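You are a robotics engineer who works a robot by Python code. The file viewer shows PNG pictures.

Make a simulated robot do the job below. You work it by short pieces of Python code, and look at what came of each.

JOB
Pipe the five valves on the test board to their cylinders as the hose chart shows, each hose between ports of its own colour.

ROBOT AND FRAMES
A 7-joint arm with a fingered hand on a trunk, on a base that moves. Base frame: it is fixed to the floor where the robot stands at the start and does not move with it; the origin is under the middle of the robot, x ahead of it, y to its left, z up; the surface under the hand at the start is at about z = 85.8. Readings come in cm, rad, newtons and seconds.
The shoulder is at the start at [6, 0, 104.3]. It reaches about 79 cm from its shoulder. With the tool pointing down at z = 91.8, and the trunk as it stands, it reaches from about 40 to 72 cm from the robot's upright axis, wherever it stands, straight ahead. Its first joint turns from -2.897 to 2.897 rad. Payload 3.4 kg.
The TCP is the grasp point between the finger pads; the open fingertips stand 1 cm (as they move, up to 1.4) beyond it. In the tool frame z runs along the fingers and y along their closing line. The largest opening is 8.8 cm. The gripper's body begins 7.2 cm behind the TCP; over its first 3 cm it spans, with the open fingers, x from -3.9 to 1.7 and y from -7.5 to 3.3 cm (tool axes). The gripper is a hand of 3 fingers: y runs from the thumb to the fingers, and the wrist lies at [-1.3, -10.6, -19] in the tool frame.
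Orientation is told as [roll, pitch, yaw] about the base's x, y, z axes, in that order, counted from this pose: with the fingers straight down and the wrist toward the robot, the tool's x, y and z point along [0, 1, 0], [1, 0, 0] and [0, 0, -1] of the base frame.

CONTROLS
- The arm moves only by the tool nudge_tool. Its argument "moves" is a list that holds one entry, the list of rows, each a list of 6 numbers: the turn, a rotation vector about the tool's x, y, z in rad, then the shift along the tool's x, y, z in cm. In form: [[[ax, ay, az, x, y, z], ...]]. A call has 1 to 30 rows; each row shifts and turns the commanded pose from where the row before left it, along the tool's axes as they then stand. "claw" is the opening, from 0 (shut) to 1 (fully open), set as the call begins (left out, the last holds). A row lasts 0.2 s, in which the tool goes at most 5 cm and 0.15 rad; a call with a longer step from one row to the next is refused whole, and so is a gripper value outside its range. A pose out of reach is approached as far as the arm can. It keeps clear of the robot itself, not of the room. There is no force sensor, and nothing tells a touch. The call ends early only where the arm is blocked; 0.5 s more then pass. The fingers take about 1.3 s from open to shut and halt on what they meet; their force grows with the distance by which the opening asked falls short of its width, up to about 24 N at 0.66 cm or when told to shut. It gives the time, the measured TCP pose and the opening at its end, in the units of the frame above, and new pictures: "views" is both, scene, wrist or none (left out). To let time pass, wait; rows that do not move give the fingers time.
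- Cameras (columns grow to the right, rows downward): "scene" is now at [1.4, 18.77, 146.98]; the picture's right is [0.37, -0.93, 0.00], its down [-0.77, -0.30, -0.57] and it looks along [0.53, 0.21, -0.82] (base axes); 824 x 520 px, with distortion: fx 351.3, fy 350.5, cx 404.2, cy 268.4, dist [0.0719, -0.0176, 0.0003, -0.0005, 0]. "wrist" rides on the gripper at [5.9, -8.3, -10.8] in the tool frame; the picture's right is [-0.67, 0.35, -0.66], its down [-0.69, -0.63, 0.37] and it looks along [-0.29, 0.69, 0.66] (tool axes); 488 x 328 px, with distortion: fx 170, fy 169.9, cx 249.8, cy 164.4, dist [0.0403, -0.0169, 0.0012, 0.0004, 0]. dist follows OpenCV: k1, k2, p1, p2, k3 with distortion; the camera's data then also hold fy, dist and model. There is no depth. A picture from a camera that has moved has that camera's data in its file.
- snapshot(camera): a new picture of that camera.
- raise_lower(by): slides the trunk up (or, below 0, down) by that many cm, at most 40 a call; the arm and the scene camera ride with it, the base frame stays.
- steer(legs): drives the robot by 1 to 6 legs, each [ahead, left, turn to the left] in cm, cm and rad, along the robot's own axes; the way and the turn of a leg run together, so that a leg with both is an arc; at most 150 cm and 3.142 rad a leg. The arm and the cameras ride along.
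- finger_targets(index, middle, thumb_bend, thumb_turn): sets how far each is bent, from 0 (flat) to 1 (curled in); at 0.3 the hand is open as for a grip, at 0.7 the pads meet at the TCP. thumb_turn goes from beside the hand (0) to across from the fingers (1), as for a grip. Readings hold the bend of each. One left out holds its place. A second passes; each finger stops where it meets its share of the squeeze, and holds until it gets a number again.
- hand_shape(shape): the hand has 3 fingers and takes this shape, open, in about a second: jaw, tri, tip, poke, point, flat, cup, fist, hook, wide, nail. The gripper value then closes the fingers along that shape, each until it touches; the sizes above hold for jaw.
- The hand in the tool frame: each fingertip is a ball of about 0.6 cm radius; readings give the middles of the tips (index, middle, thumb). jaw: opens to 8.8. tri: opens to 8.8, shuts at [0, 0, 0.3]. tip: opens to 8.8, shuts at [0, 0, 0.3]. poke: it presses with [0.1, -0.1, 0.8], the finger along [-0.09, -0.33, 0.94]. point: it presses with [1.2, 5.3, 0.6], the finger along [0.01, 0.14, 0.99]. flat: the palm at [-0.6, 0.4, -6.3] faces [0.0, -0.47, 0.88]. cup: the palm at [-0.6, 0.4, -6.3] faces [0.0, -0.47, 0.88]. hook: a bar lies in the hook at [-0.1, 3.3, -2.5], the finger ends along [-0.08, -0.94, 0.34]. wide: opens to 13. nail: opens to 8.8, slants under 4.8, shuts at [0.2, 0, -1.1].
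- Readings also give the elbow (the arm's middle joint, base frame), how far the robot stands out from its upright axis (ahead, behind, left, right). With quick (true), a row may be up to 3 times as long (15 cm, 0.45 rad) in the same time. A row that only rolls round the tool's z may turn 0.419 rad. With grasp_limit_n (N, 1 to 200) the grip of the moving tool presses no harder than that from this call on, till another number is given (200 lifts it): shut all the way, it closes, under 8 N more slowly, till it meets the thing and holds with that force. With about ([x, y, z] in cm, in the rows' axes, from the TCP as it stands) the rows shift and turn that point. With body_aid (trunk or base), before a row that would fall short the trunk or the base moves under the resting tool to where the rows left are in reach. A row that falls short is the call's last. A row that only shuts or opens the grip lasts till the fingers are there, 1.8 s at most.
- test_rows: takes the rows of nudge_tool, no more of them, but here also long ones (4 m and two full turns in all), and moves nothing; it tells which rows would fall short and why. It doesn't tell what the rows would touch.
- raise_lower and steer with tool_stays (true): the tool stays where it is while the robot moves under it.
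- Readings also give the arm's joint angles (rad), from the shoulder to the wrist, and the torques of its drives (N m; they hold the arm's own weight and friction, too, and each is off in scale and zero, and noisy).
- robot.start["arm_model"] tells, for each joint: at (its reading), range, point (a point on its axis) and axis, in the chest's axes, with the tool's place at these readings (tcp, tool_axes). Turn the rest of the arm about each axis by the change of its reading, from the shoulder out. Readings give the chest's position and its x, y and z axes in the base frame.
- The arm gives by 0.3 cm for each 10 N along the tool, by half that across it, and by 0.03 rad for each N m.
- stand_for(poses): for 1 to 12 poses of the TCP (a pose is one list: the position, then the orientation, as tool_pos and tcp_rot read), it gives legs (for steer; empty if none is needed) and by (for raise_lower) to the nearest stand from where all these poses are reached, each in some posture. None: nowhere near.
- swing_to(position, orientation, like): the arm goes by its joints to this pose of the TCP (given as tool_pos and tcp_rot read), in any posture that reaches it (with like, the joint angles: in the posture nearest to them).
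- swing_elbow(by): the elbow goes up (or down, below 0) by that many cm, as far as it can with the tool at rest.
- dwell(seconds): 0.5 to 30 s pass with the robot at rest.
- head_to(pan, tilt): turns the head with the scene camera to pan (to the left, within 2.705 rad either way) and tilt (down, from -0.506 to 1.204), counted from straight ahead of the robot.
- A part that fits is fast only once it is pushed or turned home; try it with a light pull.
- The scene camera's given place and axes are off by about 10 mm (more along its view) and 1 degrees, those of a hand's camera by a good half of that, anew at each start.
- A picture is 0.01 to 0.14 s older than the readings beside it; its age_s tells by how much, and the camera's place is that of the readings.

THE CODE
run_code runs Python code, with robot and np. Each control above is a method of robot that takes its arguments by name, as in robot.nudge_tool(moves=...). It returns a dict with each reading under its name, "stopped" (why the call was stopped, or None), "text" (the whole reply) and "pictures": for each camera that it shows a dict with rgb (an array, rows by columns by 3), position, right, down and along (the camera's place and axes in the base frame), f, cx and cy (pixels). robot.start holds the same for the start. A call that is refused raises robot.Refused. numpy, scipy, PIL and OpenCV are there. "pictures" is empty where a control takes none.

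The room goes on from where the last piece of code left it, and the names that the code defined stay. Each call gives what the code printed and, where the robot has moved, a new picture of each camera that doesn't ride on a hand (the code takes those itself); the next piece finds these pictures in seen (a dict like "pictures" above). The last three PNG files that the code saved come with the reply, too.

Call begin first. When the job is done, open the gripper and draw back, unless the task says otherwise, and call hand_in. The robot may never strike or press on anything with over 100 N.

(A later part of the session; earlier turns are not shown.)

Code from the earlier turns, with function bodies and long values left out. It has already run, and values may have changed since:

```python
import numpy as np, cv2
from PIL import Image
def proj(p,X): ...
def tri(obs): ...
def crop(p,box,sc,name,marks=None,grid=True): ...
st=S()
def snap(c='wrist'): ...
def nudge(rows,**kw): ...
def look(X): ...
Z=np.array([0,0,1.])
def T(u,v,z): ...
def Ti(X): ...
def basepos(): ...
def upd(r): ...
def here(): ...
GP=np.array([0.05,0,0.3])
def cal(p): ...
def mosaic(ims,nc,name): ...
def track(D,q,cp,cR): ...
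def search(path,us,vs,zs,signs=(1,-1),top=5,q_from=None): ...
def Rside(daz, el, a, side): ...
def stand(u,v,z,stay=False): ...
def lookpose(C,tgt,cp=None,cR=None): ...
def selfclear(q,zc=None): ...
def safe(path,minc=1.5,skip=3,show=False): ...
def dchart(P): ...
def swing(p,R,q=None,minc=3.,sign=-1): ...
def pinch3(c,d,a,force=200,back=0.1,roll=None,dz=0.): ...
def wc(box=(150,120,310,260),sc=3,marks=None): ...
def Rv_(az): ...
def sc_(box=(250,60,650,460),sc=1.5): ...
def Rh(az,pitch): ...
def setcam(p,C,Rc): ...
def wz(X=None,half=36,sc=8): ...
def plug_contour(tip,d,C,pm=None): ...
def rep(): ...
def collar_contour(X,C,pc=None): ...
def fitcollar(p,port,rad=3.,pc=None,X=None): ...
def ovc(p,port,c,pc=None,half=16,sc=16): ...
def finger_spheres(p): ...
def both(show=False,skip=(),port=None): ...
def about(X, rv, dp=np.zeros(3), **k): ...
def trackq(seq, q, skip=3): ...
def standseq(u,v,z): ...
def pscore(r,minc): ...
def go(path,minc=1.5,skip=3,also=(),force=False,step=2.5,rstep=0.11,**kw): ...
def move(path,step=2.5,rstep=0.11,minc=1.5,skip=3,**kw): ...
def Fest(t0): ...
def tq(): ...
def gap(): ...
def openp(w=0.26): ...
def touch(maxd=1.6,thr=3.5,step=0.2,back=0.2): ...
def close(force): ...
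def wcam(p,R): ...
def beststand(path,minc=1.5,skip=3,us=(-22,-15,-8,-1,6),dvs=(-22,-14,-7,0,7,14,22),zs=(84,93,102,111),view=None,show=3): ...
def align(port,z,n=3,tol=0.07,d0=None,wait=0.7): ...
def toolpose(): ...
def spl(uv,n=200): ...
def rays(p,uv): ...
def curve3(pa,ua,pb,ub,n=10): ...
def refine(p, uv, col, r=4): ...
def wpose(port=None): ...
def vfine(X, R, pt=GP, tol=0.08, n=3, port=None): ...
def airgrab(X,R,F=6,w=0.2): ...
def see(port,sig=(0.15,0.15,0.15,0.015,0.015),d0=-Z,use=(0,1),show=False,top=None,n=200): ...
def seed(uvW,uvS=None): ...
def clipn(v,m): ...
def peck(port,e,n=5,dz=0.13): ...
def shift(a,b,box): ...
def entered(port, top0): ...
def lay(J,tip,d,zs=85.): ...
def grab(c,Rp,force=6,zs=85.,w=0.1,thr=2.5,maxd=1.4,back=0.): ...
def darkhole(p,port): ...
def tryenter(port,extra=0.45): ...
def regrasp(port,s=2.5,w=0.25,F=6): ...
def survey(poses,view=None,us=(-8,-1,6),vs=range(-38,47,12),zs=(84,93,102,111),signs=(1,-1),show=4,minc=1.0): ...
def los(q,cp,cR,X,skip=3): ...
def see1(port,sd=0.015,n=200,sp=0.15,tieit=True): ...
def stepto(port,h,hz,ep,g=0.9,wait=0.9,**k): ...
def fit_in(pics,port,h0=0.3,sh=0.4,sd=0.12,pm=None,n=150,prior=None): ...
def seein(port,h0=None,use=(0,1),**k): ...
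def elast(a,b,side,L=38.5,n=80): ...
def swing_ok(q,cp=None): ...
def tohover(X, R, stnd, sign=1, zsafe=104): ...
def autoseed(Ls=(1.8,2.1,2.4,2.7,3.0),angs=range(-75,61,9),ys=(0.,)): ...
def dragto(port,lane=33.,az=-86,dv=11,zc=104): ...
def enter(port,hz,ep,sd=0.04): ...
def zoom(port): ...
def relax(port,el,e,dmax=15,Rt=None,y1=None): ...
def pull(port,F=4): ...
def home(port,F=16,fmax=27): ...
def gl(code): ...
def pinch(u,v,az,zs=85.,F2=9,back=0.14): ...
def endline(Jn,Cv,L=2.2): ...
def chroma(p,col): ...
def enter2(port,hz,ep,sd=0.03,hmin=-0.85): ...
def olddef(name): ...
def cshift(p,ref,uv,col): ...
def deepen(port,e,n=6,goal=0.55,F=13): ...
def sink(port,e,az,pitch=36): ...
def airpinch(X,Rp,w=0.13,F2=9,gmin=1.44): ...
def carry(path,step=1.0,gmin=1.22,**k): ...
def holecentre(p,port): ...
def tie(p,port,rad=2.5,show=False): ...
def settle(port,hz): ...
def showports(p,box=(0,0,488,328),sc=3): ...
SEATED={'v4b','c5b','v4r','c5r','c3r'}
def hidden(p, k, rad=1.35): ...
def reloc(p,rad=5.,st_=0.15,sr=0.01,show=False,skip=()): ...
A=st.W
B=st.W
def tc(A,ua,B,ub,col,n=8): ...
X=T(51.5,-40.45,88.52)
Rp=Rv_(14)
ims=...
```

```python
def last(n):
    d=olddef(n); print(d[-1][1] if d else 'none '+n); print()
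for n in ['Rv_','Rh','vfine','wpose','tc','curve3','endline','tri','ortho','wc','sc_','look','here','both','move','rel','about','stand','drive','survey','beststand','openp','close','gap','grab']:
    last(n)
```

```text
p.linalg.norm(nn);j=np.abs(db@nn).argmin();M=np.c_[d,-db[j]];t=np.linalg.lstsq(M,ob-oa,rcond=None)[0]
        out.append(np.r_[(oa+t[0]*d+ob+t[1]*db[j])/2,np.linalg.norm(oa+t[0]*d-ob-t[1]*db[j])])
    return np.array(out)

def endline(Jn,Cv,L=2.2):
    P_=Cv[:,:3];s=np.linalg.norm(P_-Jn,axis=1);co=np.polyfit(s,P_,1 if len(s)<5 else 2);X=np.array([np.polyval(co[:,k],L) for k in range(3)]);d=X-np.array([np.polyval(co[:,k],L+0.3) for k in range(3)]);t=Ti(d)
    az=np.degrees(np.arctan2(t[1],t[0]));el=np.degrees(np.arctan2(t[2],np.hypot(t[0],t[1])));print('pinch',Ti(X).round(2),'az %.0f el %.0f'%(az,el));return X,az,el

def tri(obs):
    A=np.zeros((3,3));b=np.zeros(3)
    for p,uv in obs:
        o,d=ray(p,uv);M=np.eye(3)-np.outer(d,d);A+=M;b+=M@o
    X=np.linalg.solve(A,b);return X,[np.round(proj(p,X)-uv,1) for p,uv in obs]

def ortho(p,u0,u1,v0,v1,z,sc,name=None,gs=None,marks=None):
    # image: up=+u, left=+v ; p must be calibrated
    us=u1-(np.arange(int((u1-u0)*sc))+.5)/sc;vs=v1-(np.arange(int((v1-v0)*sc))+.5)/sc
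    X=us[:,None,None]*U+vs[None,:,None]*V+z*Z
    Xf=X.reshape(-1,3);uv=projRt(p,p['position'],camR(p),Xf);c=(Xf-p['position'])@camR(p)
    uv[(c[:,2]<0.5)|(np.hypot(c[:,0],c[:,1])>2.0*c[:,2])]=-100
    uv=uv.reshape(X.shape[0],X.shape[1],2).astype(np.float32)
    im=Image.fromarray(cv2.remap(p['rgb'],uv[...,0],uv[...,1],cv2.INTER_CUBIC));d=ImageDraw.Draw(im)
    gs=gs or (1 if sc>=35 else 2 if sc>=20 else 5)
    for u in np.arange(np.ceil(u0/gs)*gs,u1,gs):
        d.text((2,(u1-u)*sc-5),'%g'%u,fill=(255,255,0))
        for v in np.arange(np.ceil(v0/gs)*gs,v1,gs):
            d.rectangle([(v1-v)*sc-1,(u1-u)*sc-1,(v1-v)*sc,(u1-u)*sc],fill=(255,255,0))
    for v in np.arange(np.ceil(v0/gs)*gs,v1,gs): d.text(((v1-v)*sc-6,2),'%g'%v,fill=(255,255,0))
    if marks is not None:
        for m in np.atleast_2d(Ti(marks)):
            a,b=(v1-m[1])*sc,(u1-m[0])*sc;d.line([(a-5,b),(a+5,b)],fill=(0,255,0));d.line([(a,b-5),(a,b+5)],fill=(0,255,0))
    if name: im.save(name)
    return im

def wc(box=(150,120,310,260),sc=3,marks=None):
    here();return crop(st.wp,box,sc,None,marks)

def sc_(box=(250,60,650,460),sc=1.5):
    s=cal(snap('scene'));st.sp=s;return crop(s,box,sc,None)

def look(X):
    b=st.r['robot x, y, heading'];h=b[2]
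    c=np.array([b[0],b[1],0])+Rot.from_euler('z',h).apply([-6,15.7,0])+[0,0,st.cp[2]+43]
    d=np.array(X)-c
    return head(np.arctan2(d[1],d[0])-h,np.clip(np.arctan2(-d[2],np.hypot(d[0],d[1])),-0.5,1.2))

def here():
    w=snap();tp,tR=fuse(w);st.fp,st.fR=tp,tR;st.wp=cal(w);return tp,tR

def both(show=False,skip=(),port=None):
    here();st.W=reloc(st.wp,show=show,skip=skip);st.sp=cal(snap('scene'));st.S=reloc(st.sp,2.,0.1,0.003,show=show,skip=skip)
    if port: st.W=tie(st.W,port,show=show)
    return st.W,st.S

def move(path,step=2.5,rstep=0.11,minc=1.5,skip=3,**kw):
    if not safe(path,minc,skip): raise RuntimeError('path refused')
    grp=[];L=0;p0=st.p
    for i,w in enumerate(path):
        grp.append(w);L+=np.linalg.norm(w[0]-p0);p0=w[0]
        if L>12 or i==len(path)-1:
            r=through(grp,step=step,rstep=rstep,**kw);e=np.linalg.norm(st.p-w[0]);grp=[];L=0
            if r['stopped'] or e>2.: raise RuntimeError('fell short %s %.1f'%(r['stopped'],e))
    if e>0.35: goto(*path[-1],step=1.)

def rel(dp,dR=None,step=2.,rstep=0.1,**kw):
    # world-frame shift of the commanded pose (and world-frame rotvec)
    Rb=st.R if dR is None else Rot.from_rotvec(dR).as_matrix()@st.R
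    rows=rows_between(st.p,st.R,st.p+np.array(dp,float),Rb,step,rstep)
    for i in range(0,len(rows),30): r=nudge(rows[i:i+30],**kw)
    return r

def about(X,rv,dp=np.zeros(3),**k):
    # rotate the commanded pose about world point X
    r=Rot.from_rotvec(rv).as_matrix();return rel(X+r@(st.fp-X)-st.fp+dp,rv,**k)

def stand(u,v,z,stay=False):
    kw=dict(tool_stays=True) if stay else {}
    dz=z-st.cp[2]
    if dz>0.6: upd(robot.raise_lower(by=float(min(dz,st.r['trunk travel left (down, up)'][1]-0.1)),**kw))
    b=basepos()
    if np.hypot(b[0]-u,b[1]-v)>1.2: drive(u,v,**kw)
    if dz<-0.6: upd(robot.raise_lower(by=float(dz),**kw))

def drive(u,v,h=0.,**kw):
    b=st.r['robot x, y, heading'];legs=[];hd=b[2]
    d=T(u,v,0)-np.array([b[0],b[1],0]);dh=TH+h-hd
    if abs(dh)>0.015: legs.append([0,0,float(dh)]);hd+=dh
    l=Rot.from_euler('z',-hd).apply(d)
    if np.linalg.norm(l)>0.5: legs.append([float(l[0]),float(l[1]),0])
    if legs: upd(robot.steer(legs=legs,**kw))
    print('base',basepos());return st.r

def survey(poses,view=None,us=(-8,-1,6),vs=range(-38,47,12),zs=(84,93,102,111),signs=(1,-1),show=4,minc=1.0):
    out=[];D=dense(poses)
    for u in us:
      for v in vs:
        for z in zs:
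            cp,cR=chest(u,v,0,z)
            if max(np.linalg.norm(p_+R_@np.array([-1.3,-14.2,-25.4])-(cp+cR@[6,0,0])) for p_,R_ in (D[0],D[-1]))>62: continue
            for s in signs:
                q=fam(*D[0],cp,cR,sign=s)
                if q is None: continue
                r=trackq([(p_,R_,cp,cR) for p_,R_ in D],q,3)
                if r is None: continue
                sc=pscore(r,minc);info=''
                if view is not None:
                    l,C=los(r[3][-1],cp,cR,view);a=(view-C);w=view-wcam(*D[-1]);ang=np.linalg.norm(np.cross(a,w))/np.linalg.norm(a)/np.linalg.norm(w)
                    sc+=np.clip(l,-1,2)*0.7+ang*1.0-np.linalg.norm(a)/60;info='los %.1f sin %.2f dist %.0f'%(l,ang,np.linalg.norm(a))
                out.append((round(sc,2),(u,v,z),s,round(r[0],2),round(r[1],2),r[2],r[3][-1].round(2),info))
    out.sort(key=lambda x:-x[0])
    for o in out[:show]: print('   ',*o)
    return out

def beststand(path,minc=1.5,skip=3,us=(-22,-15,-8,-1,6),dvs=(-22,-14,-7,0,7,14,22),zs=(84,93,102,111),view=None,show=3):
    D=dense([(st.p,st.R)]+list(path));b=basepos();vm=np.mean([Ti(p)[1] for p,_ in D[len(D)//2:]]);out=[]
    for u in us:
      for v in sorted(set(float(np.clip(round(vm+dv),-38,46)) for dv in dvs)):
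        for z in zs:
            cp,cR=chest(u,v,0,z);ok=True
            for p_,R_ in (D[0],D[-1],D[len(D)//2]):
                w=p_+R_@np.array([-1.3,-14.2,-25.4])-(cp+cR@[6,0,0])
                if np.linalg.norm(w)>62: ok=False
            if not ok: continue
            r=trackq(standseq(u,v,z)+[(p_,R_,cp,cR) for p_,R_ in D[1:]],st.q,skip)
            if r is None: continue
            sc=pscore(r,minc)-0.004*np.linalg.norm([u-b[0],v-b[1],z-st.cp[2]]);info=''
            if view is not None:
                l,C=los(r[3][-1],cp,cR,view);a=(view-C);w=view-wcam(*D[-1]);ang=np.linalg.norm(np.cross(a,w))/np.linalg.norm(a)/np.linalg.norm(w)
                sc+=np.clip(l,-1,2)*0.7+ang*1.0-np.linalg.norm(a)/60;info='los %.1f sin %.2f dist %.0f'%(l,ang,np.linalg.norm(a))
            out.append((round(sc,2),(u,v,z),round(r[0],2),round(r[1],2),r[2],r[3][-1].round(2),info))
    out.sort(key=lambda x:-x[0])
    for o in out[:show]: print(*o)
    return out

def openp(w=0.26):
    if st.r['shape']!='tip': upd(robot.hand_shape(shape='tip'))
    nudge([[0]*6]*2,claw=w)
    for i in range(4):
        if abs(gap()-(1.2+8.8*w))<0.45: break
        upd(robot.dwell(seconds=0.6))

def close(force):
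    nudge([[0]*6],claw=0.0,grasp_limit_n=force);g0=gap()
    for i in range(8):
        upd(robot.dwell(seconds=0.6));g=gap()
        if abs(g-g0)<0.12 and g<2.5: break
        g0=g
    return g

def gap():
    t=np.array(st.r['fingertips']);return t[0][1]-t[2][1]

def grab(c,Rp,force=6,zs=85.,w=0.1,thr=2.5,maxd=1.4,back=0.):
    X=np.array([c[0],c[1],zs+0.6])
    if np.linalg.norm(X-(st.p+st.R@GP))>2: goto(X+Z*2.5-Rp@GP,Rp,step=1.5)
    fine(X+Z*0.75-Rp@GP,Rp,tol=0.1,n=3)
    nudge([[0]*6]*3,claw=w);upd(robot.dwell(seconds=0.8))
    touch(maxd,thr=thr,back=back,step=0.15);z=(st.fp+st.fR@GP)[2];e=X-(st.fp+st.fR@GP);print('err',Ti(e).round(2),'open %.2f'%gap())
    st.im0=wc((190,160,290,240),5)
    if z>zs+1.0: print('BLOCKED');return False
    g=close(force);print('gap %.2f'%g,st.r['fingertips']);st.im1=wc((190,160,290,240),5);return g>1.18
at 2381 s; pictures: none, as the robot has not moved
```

```python
for n in ['autoseed','see1','stepto','enter2','settle','seein','relax','deepen','sink','regrasp','home','pull','holecentre','reloc','elast']:
    last(n)
```

```text
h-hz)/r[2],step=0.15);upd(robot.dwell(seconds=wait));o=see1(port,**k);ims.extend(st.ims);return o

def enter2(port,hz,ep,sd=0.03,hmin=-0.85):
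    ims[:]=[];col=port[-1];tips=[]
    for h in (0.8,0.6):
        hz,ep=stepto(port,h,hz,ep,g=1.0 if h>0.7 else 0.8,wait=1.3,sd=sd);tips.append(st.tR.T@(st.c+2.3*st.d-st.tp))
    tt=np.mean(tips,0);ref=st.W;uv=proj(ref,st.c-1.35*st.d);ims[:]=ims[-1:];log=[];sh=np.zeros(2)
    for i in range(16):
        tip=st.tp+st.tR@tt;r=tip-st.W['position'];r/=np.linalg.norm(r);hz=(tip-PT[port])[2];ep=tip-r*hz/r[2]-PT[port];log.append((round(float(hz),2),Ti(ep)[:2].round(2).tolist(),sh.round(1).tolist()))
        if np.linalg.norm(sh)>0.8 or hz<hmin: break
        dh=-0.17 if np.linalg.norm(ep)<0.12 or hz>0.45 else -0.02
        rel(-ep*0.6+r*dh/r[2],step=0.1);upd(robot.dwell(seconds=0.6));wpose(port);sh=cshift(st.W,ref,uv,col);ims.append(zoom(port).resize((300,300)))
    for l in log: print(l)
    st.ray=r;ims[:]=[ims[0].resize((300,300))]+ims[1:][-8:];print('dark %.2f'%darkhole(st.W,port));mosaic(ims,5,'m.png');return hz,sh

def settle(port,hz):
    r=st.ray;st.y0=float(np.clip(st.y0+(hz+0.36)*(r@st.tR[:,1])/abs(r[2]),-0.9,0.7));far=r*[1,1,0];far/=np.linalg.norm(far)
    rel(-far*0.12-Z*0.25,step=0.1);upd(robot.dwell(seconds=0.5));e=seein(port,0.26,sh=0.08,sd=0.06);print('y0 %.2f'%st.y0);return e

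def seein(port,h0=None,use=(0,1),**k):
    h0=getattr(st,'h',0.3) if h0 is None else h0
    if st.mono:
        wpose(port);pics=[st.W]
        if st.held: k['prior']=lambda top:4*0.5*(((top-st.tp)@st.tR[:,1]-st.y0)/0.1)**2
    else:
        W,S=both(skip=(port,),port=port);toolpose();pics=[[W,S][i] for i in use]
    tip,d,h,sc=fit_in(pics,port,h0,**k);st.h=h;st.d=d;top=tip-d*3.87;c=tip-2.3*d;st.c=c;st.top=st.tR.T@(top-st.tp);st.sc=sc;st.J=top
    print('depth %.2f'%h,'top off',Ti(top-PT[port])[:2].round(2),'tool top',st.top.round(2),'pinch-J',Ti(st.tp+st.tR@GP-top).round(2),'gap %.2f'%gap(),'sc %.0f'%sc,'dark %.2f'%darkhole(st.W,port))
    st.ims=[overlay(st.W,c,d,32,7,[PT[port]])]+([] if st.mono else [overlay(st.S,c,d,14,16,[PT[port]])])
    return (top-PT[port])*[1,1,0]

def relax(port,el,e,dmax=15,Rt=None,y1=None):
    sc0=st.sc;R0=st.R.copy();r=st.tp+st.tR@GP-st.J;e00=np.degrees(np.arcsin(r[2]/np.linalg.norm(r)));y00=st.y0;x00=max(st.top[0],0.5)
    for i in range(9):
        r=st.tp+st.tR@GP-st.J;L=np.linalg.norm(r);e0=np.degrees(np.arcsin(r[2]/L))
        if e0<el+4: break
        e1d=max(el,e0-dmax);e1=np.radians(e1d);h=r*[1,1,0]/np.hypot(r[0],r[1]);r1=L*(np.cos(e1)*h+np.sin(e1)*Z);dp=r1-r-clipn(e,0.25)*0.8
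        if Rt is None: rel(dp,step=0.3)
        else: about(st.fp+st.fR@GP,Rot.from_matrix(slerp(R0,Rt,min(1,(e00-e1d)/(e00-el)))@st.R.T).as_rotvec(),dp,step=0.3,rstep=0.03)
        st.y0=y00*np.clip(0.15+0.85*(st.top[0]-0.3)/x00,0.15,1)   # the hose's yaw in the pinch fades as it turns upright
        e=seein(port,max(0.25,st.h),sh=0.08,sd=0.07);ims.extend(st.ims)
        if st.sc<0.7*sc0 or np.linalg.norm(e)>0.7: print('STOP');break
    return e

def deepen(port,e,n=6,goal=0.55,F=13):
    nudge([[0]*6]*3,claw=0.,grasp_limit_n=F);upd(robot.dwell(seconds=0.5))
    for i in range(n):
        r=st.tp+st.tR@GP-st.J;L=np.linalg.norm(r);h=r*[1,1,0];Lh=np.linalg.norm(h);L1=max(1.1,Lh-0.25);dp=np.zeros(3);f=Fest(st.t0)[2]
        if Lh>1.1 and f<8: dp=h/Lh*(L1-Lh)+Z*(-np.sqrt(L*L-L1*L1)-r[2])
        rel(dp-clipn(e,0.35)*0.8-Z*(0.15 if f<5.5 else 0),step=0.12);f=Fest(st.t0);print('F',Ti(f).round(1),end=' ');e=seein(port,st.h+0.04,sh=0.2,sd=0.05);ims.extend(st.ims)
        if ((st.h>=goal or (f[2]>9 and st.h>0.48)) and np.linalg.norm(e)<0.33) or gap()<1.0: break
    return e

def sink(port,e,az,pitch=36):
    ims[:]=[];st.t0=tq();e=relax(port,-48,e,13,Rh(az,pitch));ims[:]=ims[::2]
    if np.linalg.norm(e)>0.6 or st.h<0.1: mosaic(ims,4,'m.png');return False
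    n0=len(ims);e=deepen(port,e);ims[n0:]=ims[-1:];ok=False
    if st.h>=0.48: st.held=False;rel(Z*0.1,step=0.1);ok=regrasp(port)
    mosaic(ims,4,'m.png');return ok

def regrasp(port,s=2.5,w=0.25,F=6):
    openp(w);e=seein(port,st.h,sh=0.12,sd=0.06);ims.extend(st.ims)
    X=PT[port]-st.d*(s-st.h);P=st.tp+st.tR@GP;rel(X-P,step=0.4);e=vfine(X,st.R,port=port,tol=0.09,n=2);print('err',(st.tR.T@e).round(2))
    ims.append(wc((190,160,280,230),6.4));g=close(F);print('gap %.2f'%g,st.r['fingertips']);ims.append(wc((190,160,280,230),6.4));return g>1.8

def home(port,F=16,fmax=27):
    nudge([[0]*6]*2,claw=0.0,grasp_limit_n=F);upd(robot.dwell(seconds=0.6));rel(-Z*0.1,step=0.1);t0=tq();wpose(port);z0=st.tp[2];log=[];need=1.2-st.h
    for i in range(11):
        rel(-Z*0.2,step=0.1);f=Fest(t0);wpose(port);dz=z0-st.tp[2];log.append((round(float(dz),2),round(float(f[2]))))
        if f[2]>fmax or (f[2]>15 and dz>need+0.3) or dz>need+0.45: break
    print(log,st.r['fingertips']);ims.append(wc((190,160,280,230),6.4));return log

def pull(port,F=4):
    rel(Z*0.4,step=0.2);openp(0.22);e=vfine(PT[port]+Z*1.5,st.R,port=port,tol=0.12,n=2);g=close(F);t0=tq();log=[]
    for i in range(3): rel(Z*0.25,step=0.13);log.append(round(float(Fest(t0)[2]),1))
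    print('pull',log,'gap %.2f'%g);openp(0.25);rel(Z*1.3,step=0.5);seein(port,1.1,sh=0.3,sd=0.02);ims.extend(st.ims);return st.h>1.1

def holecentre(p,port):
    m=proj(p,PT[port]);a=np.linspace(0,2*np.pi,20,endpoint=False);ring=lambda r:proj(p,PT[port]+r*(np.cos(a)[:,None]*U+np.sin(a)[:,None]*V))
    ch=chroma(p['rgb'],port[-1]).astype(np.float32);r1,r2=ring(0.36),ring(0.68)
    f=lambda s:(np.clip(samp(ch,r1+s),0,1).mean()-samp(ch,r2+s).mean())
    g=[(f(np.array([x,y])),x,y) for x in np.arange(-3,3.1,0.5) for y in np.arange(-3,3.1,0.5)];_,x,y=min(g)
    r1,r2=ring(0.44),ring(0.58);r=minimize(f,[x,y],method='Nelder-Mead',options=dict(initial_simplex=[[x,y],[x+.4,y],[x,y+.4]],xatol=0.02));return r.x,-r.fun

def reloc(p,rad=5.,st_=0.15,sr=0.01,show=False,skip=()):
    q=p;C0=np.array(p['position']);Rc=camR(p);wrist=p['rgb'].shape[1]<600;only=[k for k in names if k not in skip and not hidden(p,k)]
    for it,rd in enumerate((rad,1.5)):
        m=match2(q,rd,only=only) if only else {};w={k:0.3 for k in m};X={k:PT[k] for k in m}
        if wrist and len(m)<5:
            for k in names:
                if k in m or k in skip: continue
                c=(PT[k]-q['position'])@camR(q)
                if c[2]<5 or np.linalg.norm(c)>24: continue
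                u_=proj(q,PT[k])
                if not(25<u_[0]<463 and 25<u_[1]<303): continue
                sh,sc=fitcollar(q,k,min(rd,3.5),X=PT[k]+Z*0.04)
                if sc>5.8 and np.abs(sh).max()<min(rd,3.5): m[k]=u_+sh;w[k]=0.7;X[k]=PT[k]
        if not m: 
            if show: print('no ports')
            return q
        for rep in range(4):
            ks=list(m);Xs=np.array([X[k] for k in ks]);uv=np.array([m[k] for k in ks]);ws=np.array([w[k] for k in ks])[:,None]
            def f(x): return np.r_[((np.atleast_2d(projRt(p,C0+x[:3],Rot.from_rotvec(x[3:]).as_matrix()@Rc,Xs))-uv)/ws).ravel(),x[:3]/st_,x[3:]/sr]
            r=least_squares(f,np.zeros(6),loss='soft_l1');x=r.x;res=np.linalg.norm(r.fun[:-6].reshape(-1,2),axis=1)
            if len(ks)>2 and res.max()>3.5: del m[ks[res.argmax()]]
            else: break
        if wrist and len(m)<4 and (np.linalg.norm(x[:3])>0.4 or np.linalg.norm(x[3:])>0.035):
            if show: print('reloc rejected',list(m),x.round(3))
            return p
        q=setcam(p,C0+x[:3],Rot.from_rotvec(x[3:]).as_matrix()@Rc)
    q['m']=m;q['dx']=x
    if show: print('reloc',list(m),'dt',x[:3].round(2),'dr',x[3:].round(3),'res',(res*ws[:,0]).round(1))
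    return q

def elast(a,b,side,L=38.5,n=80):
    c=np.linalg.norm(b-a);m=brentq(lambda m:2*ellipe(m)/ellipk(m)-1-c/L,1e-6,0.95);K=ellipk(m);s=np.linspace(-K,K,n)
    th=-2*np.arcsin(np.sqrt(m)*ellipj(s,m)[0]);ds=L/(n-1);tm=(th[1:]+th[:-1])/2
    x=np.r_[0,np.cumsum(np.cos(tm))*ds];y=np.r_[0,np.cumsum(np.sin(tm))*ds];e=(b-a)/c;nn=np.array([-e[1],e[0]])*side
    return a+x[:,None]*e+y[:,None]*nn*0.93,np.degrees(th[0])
at 2381 s; pictures: none, as the robot has not moved
```

```python
for n in ['Rv_','Rh','vfine','wpose','tc','curve3','autoseed','see1','stepto','crop','mosaic','touch','Fest']:
    last(n)
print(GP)
```

```text
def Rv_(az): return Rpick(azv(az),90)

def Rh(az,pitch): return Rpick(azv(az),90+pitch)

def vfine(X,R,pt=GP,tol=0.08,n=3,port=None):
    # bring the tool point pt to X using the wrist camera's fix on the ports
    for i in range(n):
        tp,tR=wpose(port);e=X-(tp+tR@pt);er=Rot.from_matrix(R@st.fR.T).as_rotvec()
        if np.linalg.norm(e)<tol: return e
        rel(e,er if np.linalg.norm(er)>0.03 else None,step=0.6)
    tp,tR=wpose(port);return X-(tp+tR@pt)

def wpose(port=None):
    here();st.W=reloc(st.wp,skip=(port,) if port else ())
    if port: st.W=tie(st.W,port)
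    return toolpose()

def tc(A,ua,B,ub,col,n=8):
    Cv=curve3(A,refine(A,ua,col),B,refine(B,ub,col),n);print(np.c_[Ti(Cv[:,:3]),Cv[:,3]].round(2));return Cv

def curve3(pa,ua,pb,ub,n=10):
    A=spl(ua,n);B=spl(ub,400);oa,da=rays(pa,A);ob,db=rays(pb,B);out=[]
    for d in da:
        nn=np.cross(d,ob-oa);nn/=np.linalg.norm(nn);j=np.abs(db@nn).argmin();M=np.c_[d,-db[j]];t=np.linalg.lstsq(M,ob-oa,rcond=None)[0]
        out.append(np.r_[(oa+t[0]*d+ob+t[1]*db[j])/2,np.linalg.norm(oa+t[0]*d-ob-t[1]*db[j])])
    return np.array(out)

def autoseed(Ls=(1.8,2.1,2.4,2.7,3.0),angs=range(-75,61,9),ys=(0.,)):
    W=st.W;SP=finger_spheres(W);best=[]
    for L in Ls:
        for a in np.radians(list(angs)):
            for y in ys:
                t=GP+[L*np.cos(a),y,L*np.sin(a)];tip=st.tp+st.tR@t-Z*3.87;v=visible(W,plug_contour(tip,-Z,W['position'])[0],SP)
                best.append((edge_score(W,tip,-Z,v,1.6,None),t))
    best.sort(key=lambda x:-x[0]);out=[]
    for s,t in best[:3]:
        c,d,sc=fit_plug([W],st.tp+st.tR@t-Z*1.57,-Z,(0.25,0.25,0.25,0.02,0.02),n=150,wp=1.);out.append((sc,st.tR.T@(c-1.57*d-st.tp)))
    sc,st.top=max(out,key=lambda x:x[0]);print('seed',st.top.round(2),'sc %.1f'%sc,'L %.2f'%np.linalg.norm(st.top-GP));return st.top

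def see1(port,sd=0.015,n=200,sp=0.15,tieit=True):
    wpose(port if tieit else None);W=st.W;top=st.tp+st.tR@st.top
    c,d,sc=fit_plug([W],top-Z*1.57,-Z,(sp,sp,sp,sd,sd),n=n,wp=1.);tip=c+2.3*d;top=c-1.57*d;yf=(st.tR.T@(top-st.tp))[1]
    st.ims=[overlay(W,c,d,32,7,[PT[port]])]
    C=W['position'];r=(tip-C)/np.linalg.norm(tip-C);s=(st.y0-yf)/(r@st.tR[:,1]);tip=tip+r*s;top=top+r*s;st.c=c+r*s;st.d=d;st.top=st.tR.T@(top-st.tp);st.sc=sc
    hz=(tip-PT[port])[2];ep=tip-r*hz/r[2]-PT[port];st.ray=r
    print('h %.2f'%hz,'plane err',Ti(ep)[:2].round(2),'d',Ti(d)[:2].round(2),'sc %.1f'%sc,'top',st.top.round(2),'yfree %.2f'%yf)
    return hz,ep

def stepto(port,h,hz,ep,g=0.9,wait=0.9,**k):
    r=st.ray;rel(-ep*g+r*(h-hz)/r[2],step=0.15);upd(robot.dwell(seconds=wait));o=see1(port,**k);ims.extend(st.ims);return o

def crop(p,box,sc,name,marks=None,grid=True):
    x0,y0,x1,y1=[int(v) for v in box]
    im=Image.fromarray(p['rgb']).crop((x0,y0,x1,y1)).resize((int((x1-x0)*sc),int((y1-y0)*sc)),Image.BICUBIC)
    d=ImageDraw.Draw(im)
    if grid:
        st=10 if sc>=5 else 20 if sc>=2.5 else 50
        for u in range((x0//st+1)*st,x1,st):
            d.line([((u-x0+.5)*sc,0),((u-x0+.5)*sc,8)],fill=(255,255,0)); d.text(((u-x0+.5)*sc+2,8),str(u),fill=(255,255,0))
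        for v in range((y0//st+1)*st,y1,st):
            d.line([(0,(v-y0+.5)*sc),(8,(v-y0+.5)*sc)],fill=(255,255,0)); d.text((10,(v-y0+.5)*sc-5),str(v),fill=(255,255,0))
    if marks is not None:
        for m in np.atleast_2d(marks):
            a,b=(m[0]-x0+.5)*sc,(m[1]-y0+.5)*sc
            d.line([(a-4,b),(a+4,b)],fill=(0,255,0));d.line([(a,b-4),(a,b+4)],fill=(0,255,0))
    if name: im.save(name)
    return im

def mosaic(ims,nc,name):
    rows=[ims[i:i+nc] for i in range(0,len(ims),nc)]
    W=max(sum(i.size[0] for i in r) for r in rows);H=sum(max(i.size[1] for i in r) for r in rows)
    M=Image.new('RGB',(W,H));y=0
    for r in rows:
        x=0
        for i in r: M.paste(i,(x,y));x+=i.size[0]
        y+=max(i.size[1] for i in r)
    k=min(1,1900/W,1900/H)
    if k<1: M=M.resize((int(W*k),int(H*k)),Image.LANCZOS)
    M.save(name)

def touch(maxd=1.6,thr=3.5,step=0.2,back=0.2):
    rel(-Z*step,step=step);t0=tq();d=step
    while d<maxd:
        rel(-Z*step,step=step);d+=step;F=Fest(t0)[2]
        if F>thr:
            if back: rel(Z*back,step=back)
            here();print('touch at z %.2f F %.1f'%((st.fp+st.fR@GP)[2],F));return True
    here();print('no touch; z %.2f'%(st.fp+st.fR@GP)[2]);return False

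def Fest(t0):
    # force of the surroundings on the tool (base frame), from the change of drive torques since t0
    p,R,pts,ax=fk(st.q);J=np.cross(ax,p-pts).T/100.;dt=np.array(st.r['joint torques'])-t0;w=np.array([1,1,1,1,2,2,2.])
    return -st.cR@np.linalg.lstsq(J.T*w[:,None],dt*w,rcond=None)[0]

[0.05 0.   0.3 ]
at 2381 s; pictures: none, as the robot has not moved
```

```python
ims[:]=[]
here(); s=cal(snap('scene')); st.sp=s
Image.fromarray(s['rgb']).resize((1648,1040),Image.LANCZOS).save('a.png')
Image.fromarray(st.wp['rgb']).resize((1464,984),Image.LANCZOS).save('b.png')
print(Ti(st.p),basepos(),st.cp)
```

```text
[ 51.345 -40.31   91.27 ] [  2.006 -32.054   0.005] [  9.02 -31.17  99.94]
at 2381 s; pictures: a.png, b.png
```

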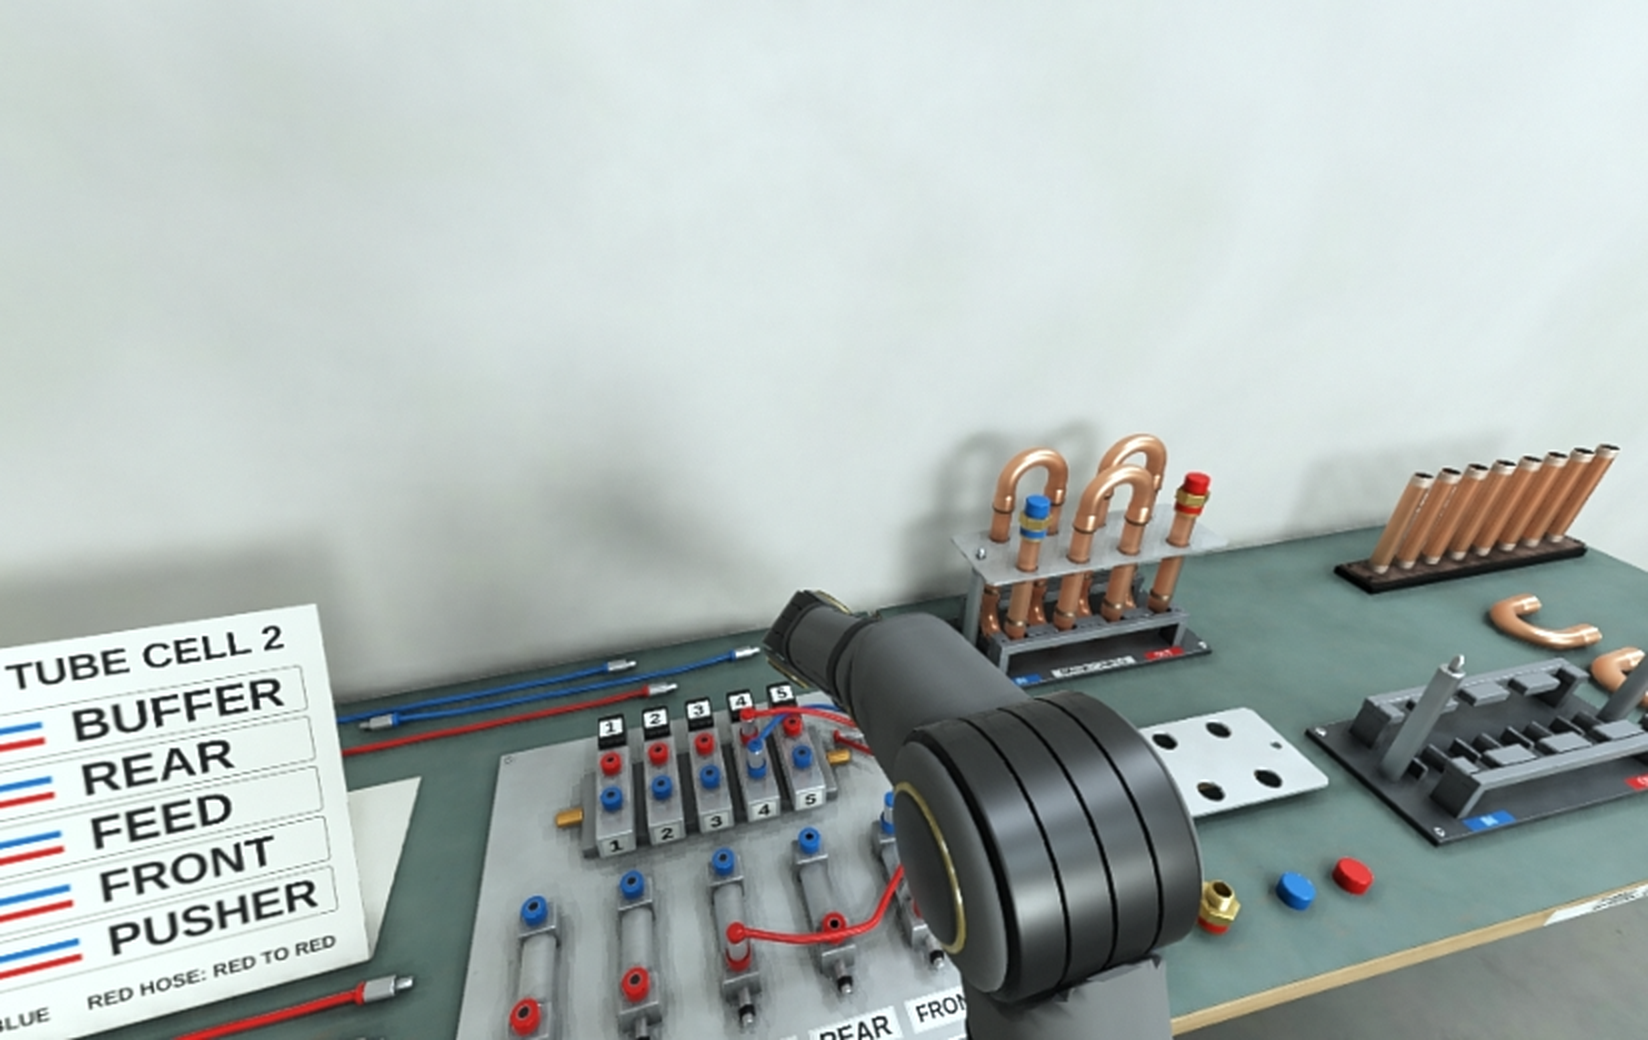

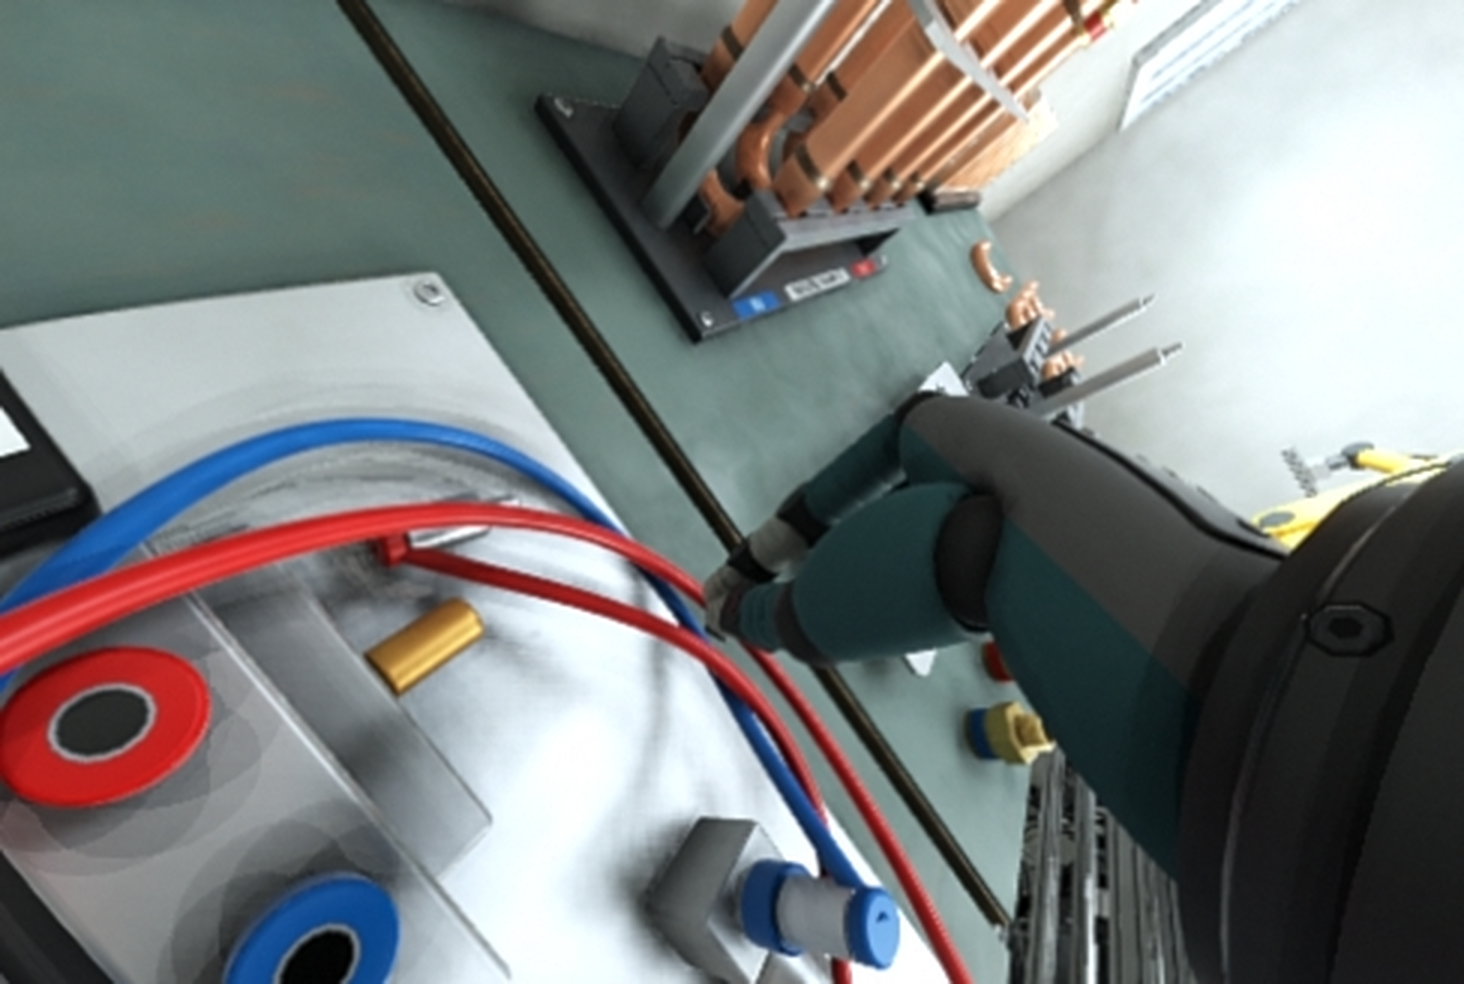

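```python
nudge([[0]*6]*3,claw=0.2,grasp_limit_n=200);upd(robot.dwell(seconds=0.6));print(gap(),st.r['shape'])
move([(T(49.5,-38,94),Rv_(14))],minc=-3,step=1.2);wpose();A=st.W;print(list(A.get('m',[])))
move([(T(46,-35,95.5),Rv_(14))],minc=-3,step=1.2);wpose();B=st.W;print(list(B.get('m',[])))
mosaic([crop(A,(60,80,380,328),3,None),crop(B,(60,80,380,328),3,None)],2,'m.png')
```

```text
2.91 tip
['v5b', 'v5r']
['v5b', 'v5r', 'c4b']
at 2386 s; pictures: scene, m.png
```

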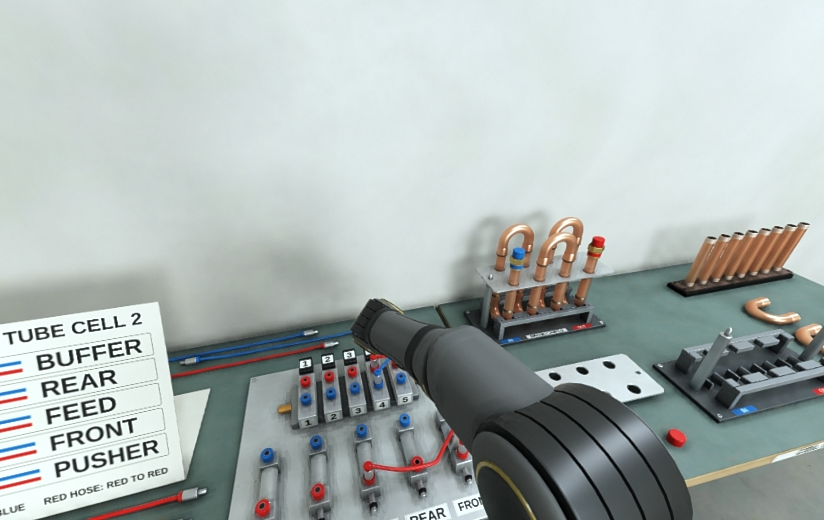

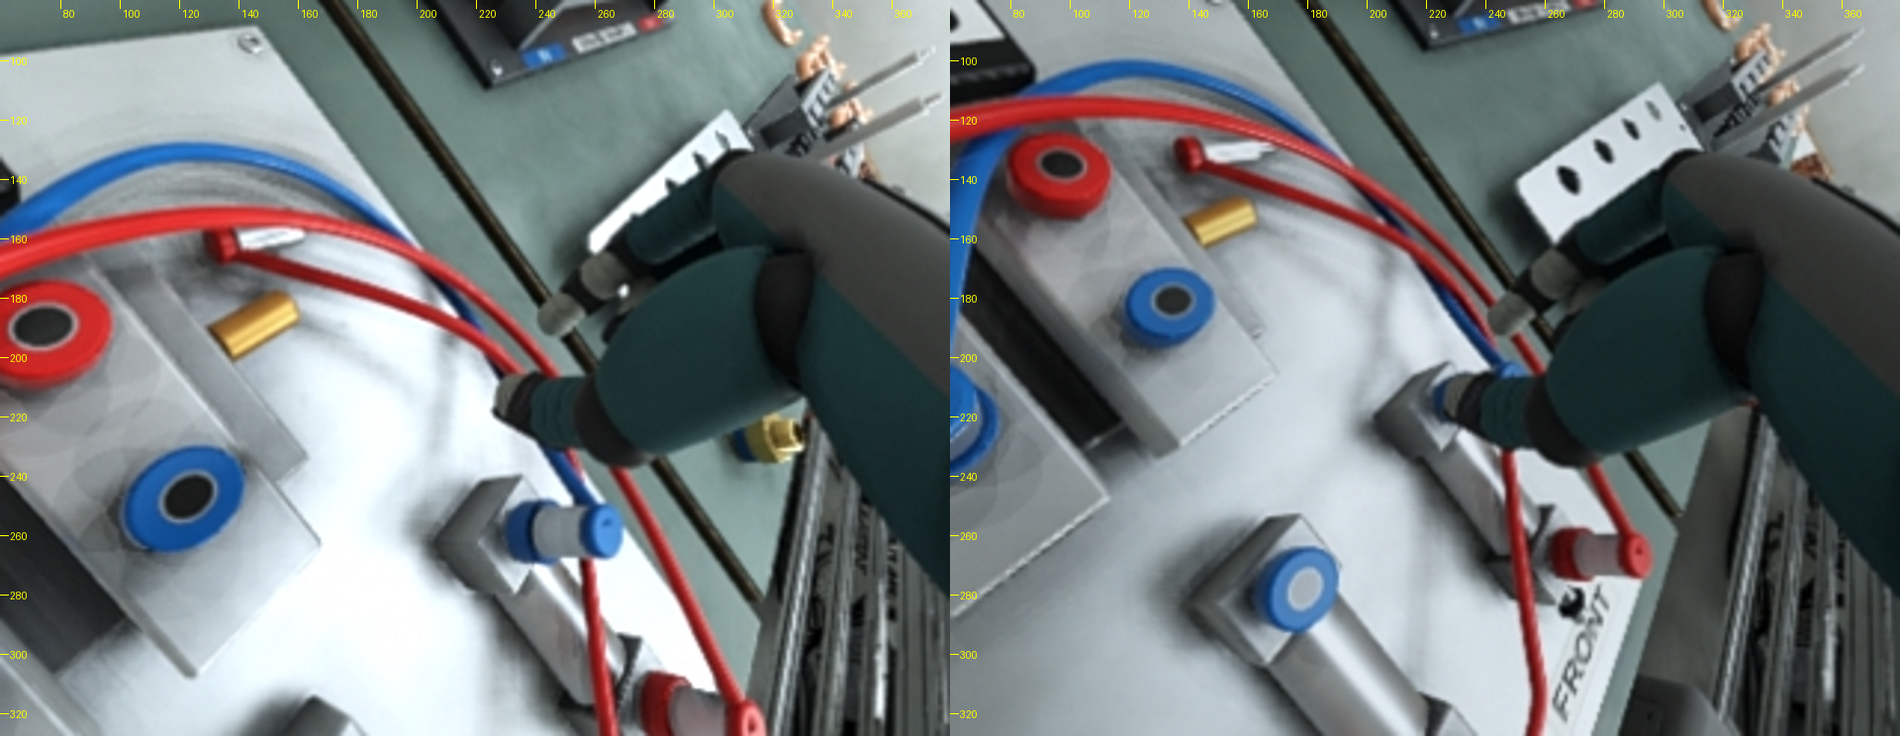

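```python
move([(T(42,-37,96.5),Rv_(14))],minc=-3,step=1.2);wpose();C_=st.W;print(list(C_.get('m',[])))
move([(T(42,-44,97),Rv_(14))],minc=-3,step=1.2);wpose();D_=st.W;print(list(D_.get('m',[])))
mosaic([crop(C_,(100,80,300,280),4.7,None),crop(D_,(60,100,260,300),4.7,None)],2,'m.png')
```

```text
['c4b', 'v5b', 'v5r']
[]
at 2389 s; pictures: scene, m.png
```

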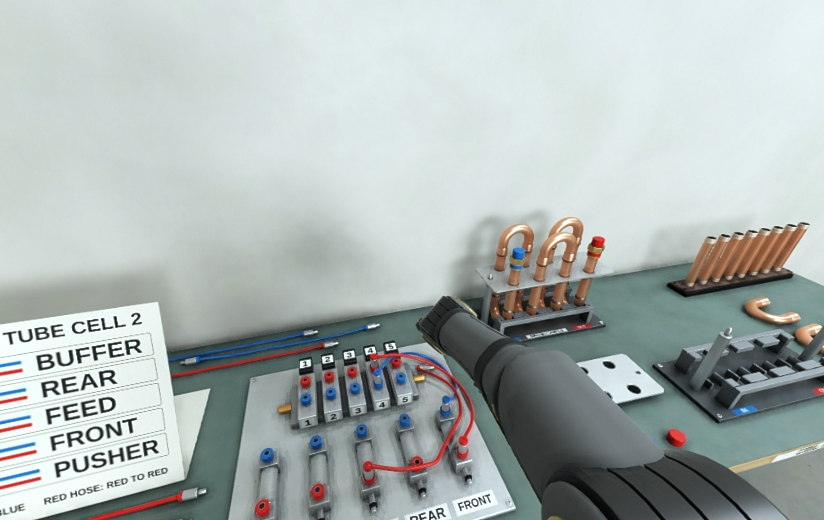

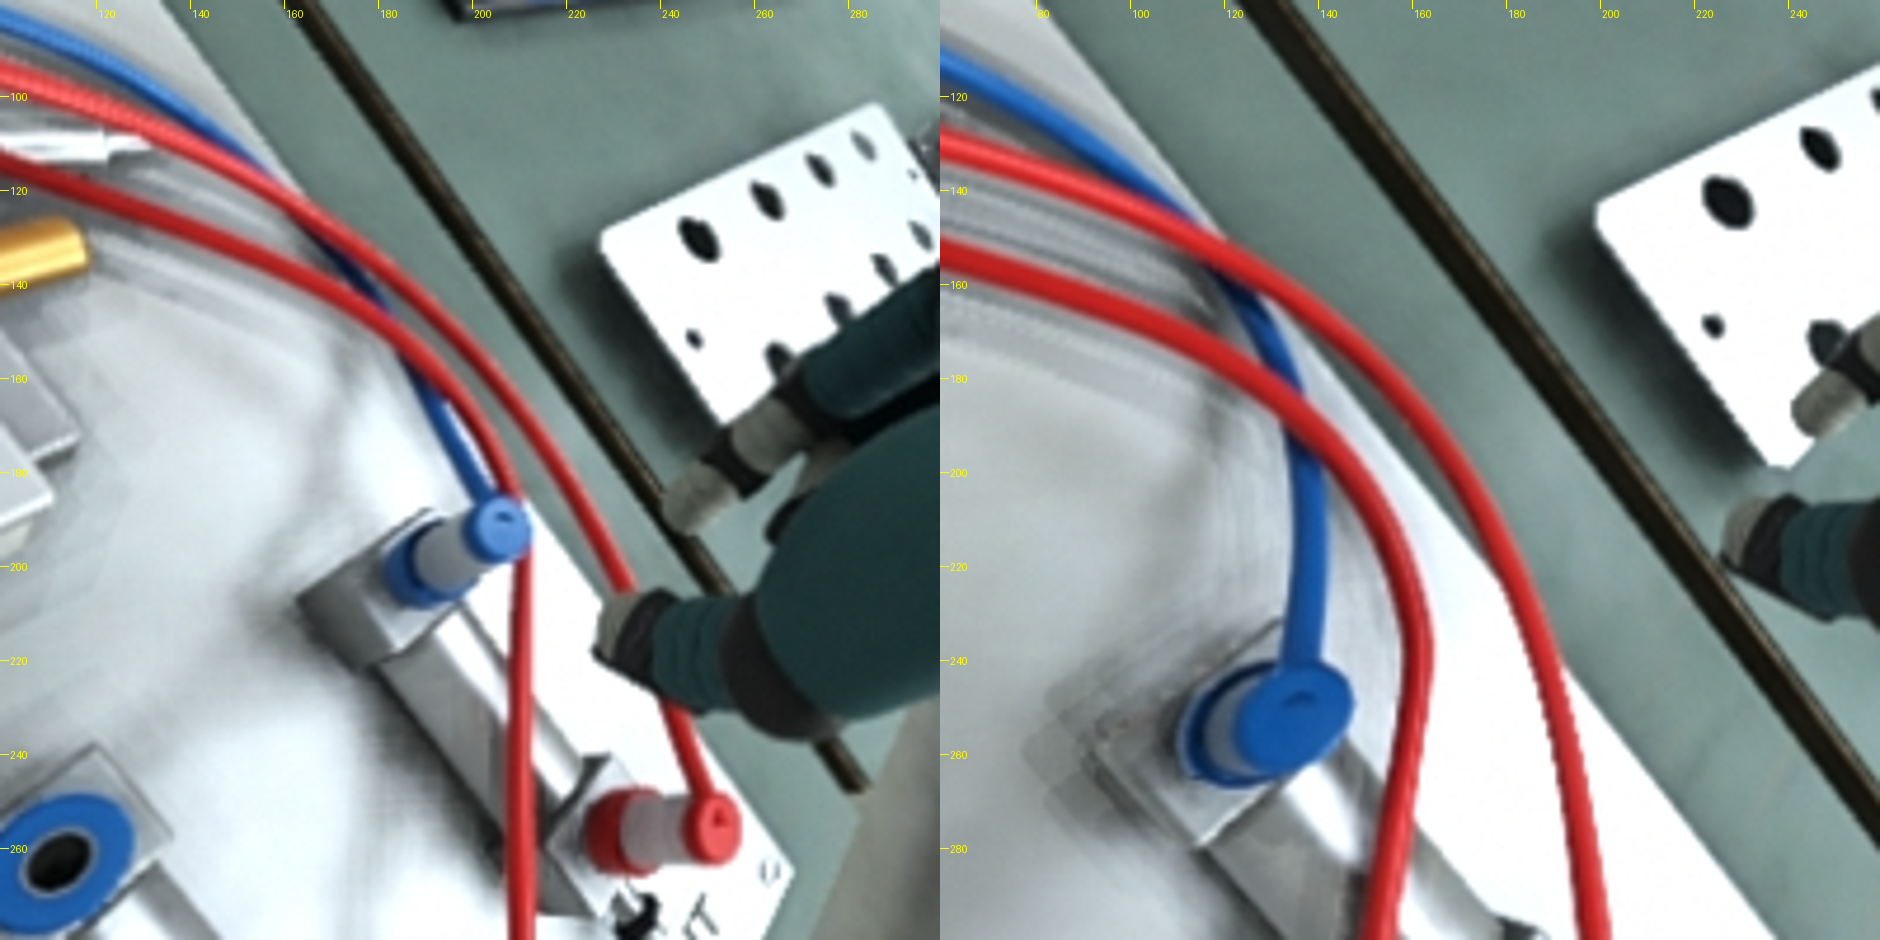

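```python
uC=[(110,117.5),(142.5,130),(170.2,142.8),(189.4,156.6),(202,170.4),(208.5,183.2)]
uD=[(40,150),(60,155),(94,165),(121.7,178.7),(143,195.7),(156.8,219),(161.7,240.4),(157.9,270)]
Cv=tc(C_,uC,D_,uD,'r',10)
uA=[(145,168),(170,174),(195,182),(215,190),(229,200)]
Cv2=tc(A,uA,D_,uD,'r',8)
print(C_['dx'].round(3),A['dx'].round(3))
```

```text
[[ 57.15 -37.71  84.68   1.15]
 [ 55.63 -37.52  86.86   0.21]
 [ 54.46 -37.98  87.71   0.01]
 [ 53.35 -38.66  88.13   0.01]
 [ 52.15 -39.32  88.5    0.01]
 [ 50.85 -39.96  88.73   0.01]
 [ 49.38 -40.47  88.87   0.01]
 [ 47.76 -40.71  89.05   0.  ]
 [ 46.06 -40.6   89.26   0.02]
 [ 44.38 -40.14  89.46   0.01]]
[[ 57.85 -38.24  82.17   0.34]
 [ 56.25 -37.76  85.42   0.16]
 [ 54.97 -37.37  88.06   0.03]
 [ 53.98 -38.04  88.35   0.  ]
 [ 52.91 -38.81  88.49   0.  ]
 [ 51.72 -39.44  88.83   0.  ]
 [ 50.39 -40.1   88.92   0.  ]
 [ 48.82 -40.66  88.75   0.  ]]
[ 0.02  -0.028 -0.052 -0.001 -0.002  0.001] [ 0.049 -0.013 -0.007 -0.001 -0.003 -0.001]
at 2389 s; pictures: none, as the robot has not moved
```

```python
Jn,res=tri([(A,(135,162)),(B,(140.5,131.5))]);print('J',Ti(Jn).round(2),res)
uA=[(145,168),(160,171.5),(180,177),(195,182),(215,190),(229,200)]
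uB=[(150,137),(170,142),(190,150),(210,160),(228,172),(240,186)]
Cv=tc(A,uA,B,uB,'r',8)
print('V4 red')
uA2=[(70,165),(100,157),(135,152.5),(170,156),(200,166),(225,183),(243,203)]
uB2=[(62,121),(90,116.5),(120,116),(150,121),(180,131),(210,148),(235,172),(255,200)]
Cw=tc(A,uA2,B,uB2,'r',10)
mosaic([crop(A,(100,120,260,230),5.9,None,proj(A,Cv[:,:3])),crop(B,(100,95,260,205),5.9,None,proj(B,Cv[:,:3]))],2,'m.png')
```

```text
J [ 57.82 -35.92  86.82] [array([-0.4, -0. ]), array([0.3, 0. ])]
[[ 57.03 -36.57  86.56   0.03]
 [ 56.05 -37.07  87.05   0.01]
 [ 55.05 -37.73  87.36   0.01]
 [ 54.02 -38.4   87.7    0.  ]
 [ 52.9  -39.1   87.99   0.  ]
 [ 51.69 -39.76  88.33   0.01]
 [ 50.32 -40.35  88.55   0.01]
 [ 48.93 -40.36  89.16   0.  ]]
V4 red
[[ 57.77 -31.14  92.04   0.  ]
 [ 57.89 -32.19  91.5    0.01]
 [ 57.8  -33.38  91.05   0.02]
 [ 57.58 -34.81  90.43   0.01]
 [ 57.15 -36.56  89.62   0.01]
 [ 56.23 -38.45  88.88   0.  ]
 [ 54.65 -40.33  88.18   0.01]
 [ 52.41 -42.11  87.39   0.02]
 [ 49.67 -43.08  87.24   0.01]
 [ 46.93 -42.99  87.86   0.01]]
at 2389 s; pictures: m.png
```

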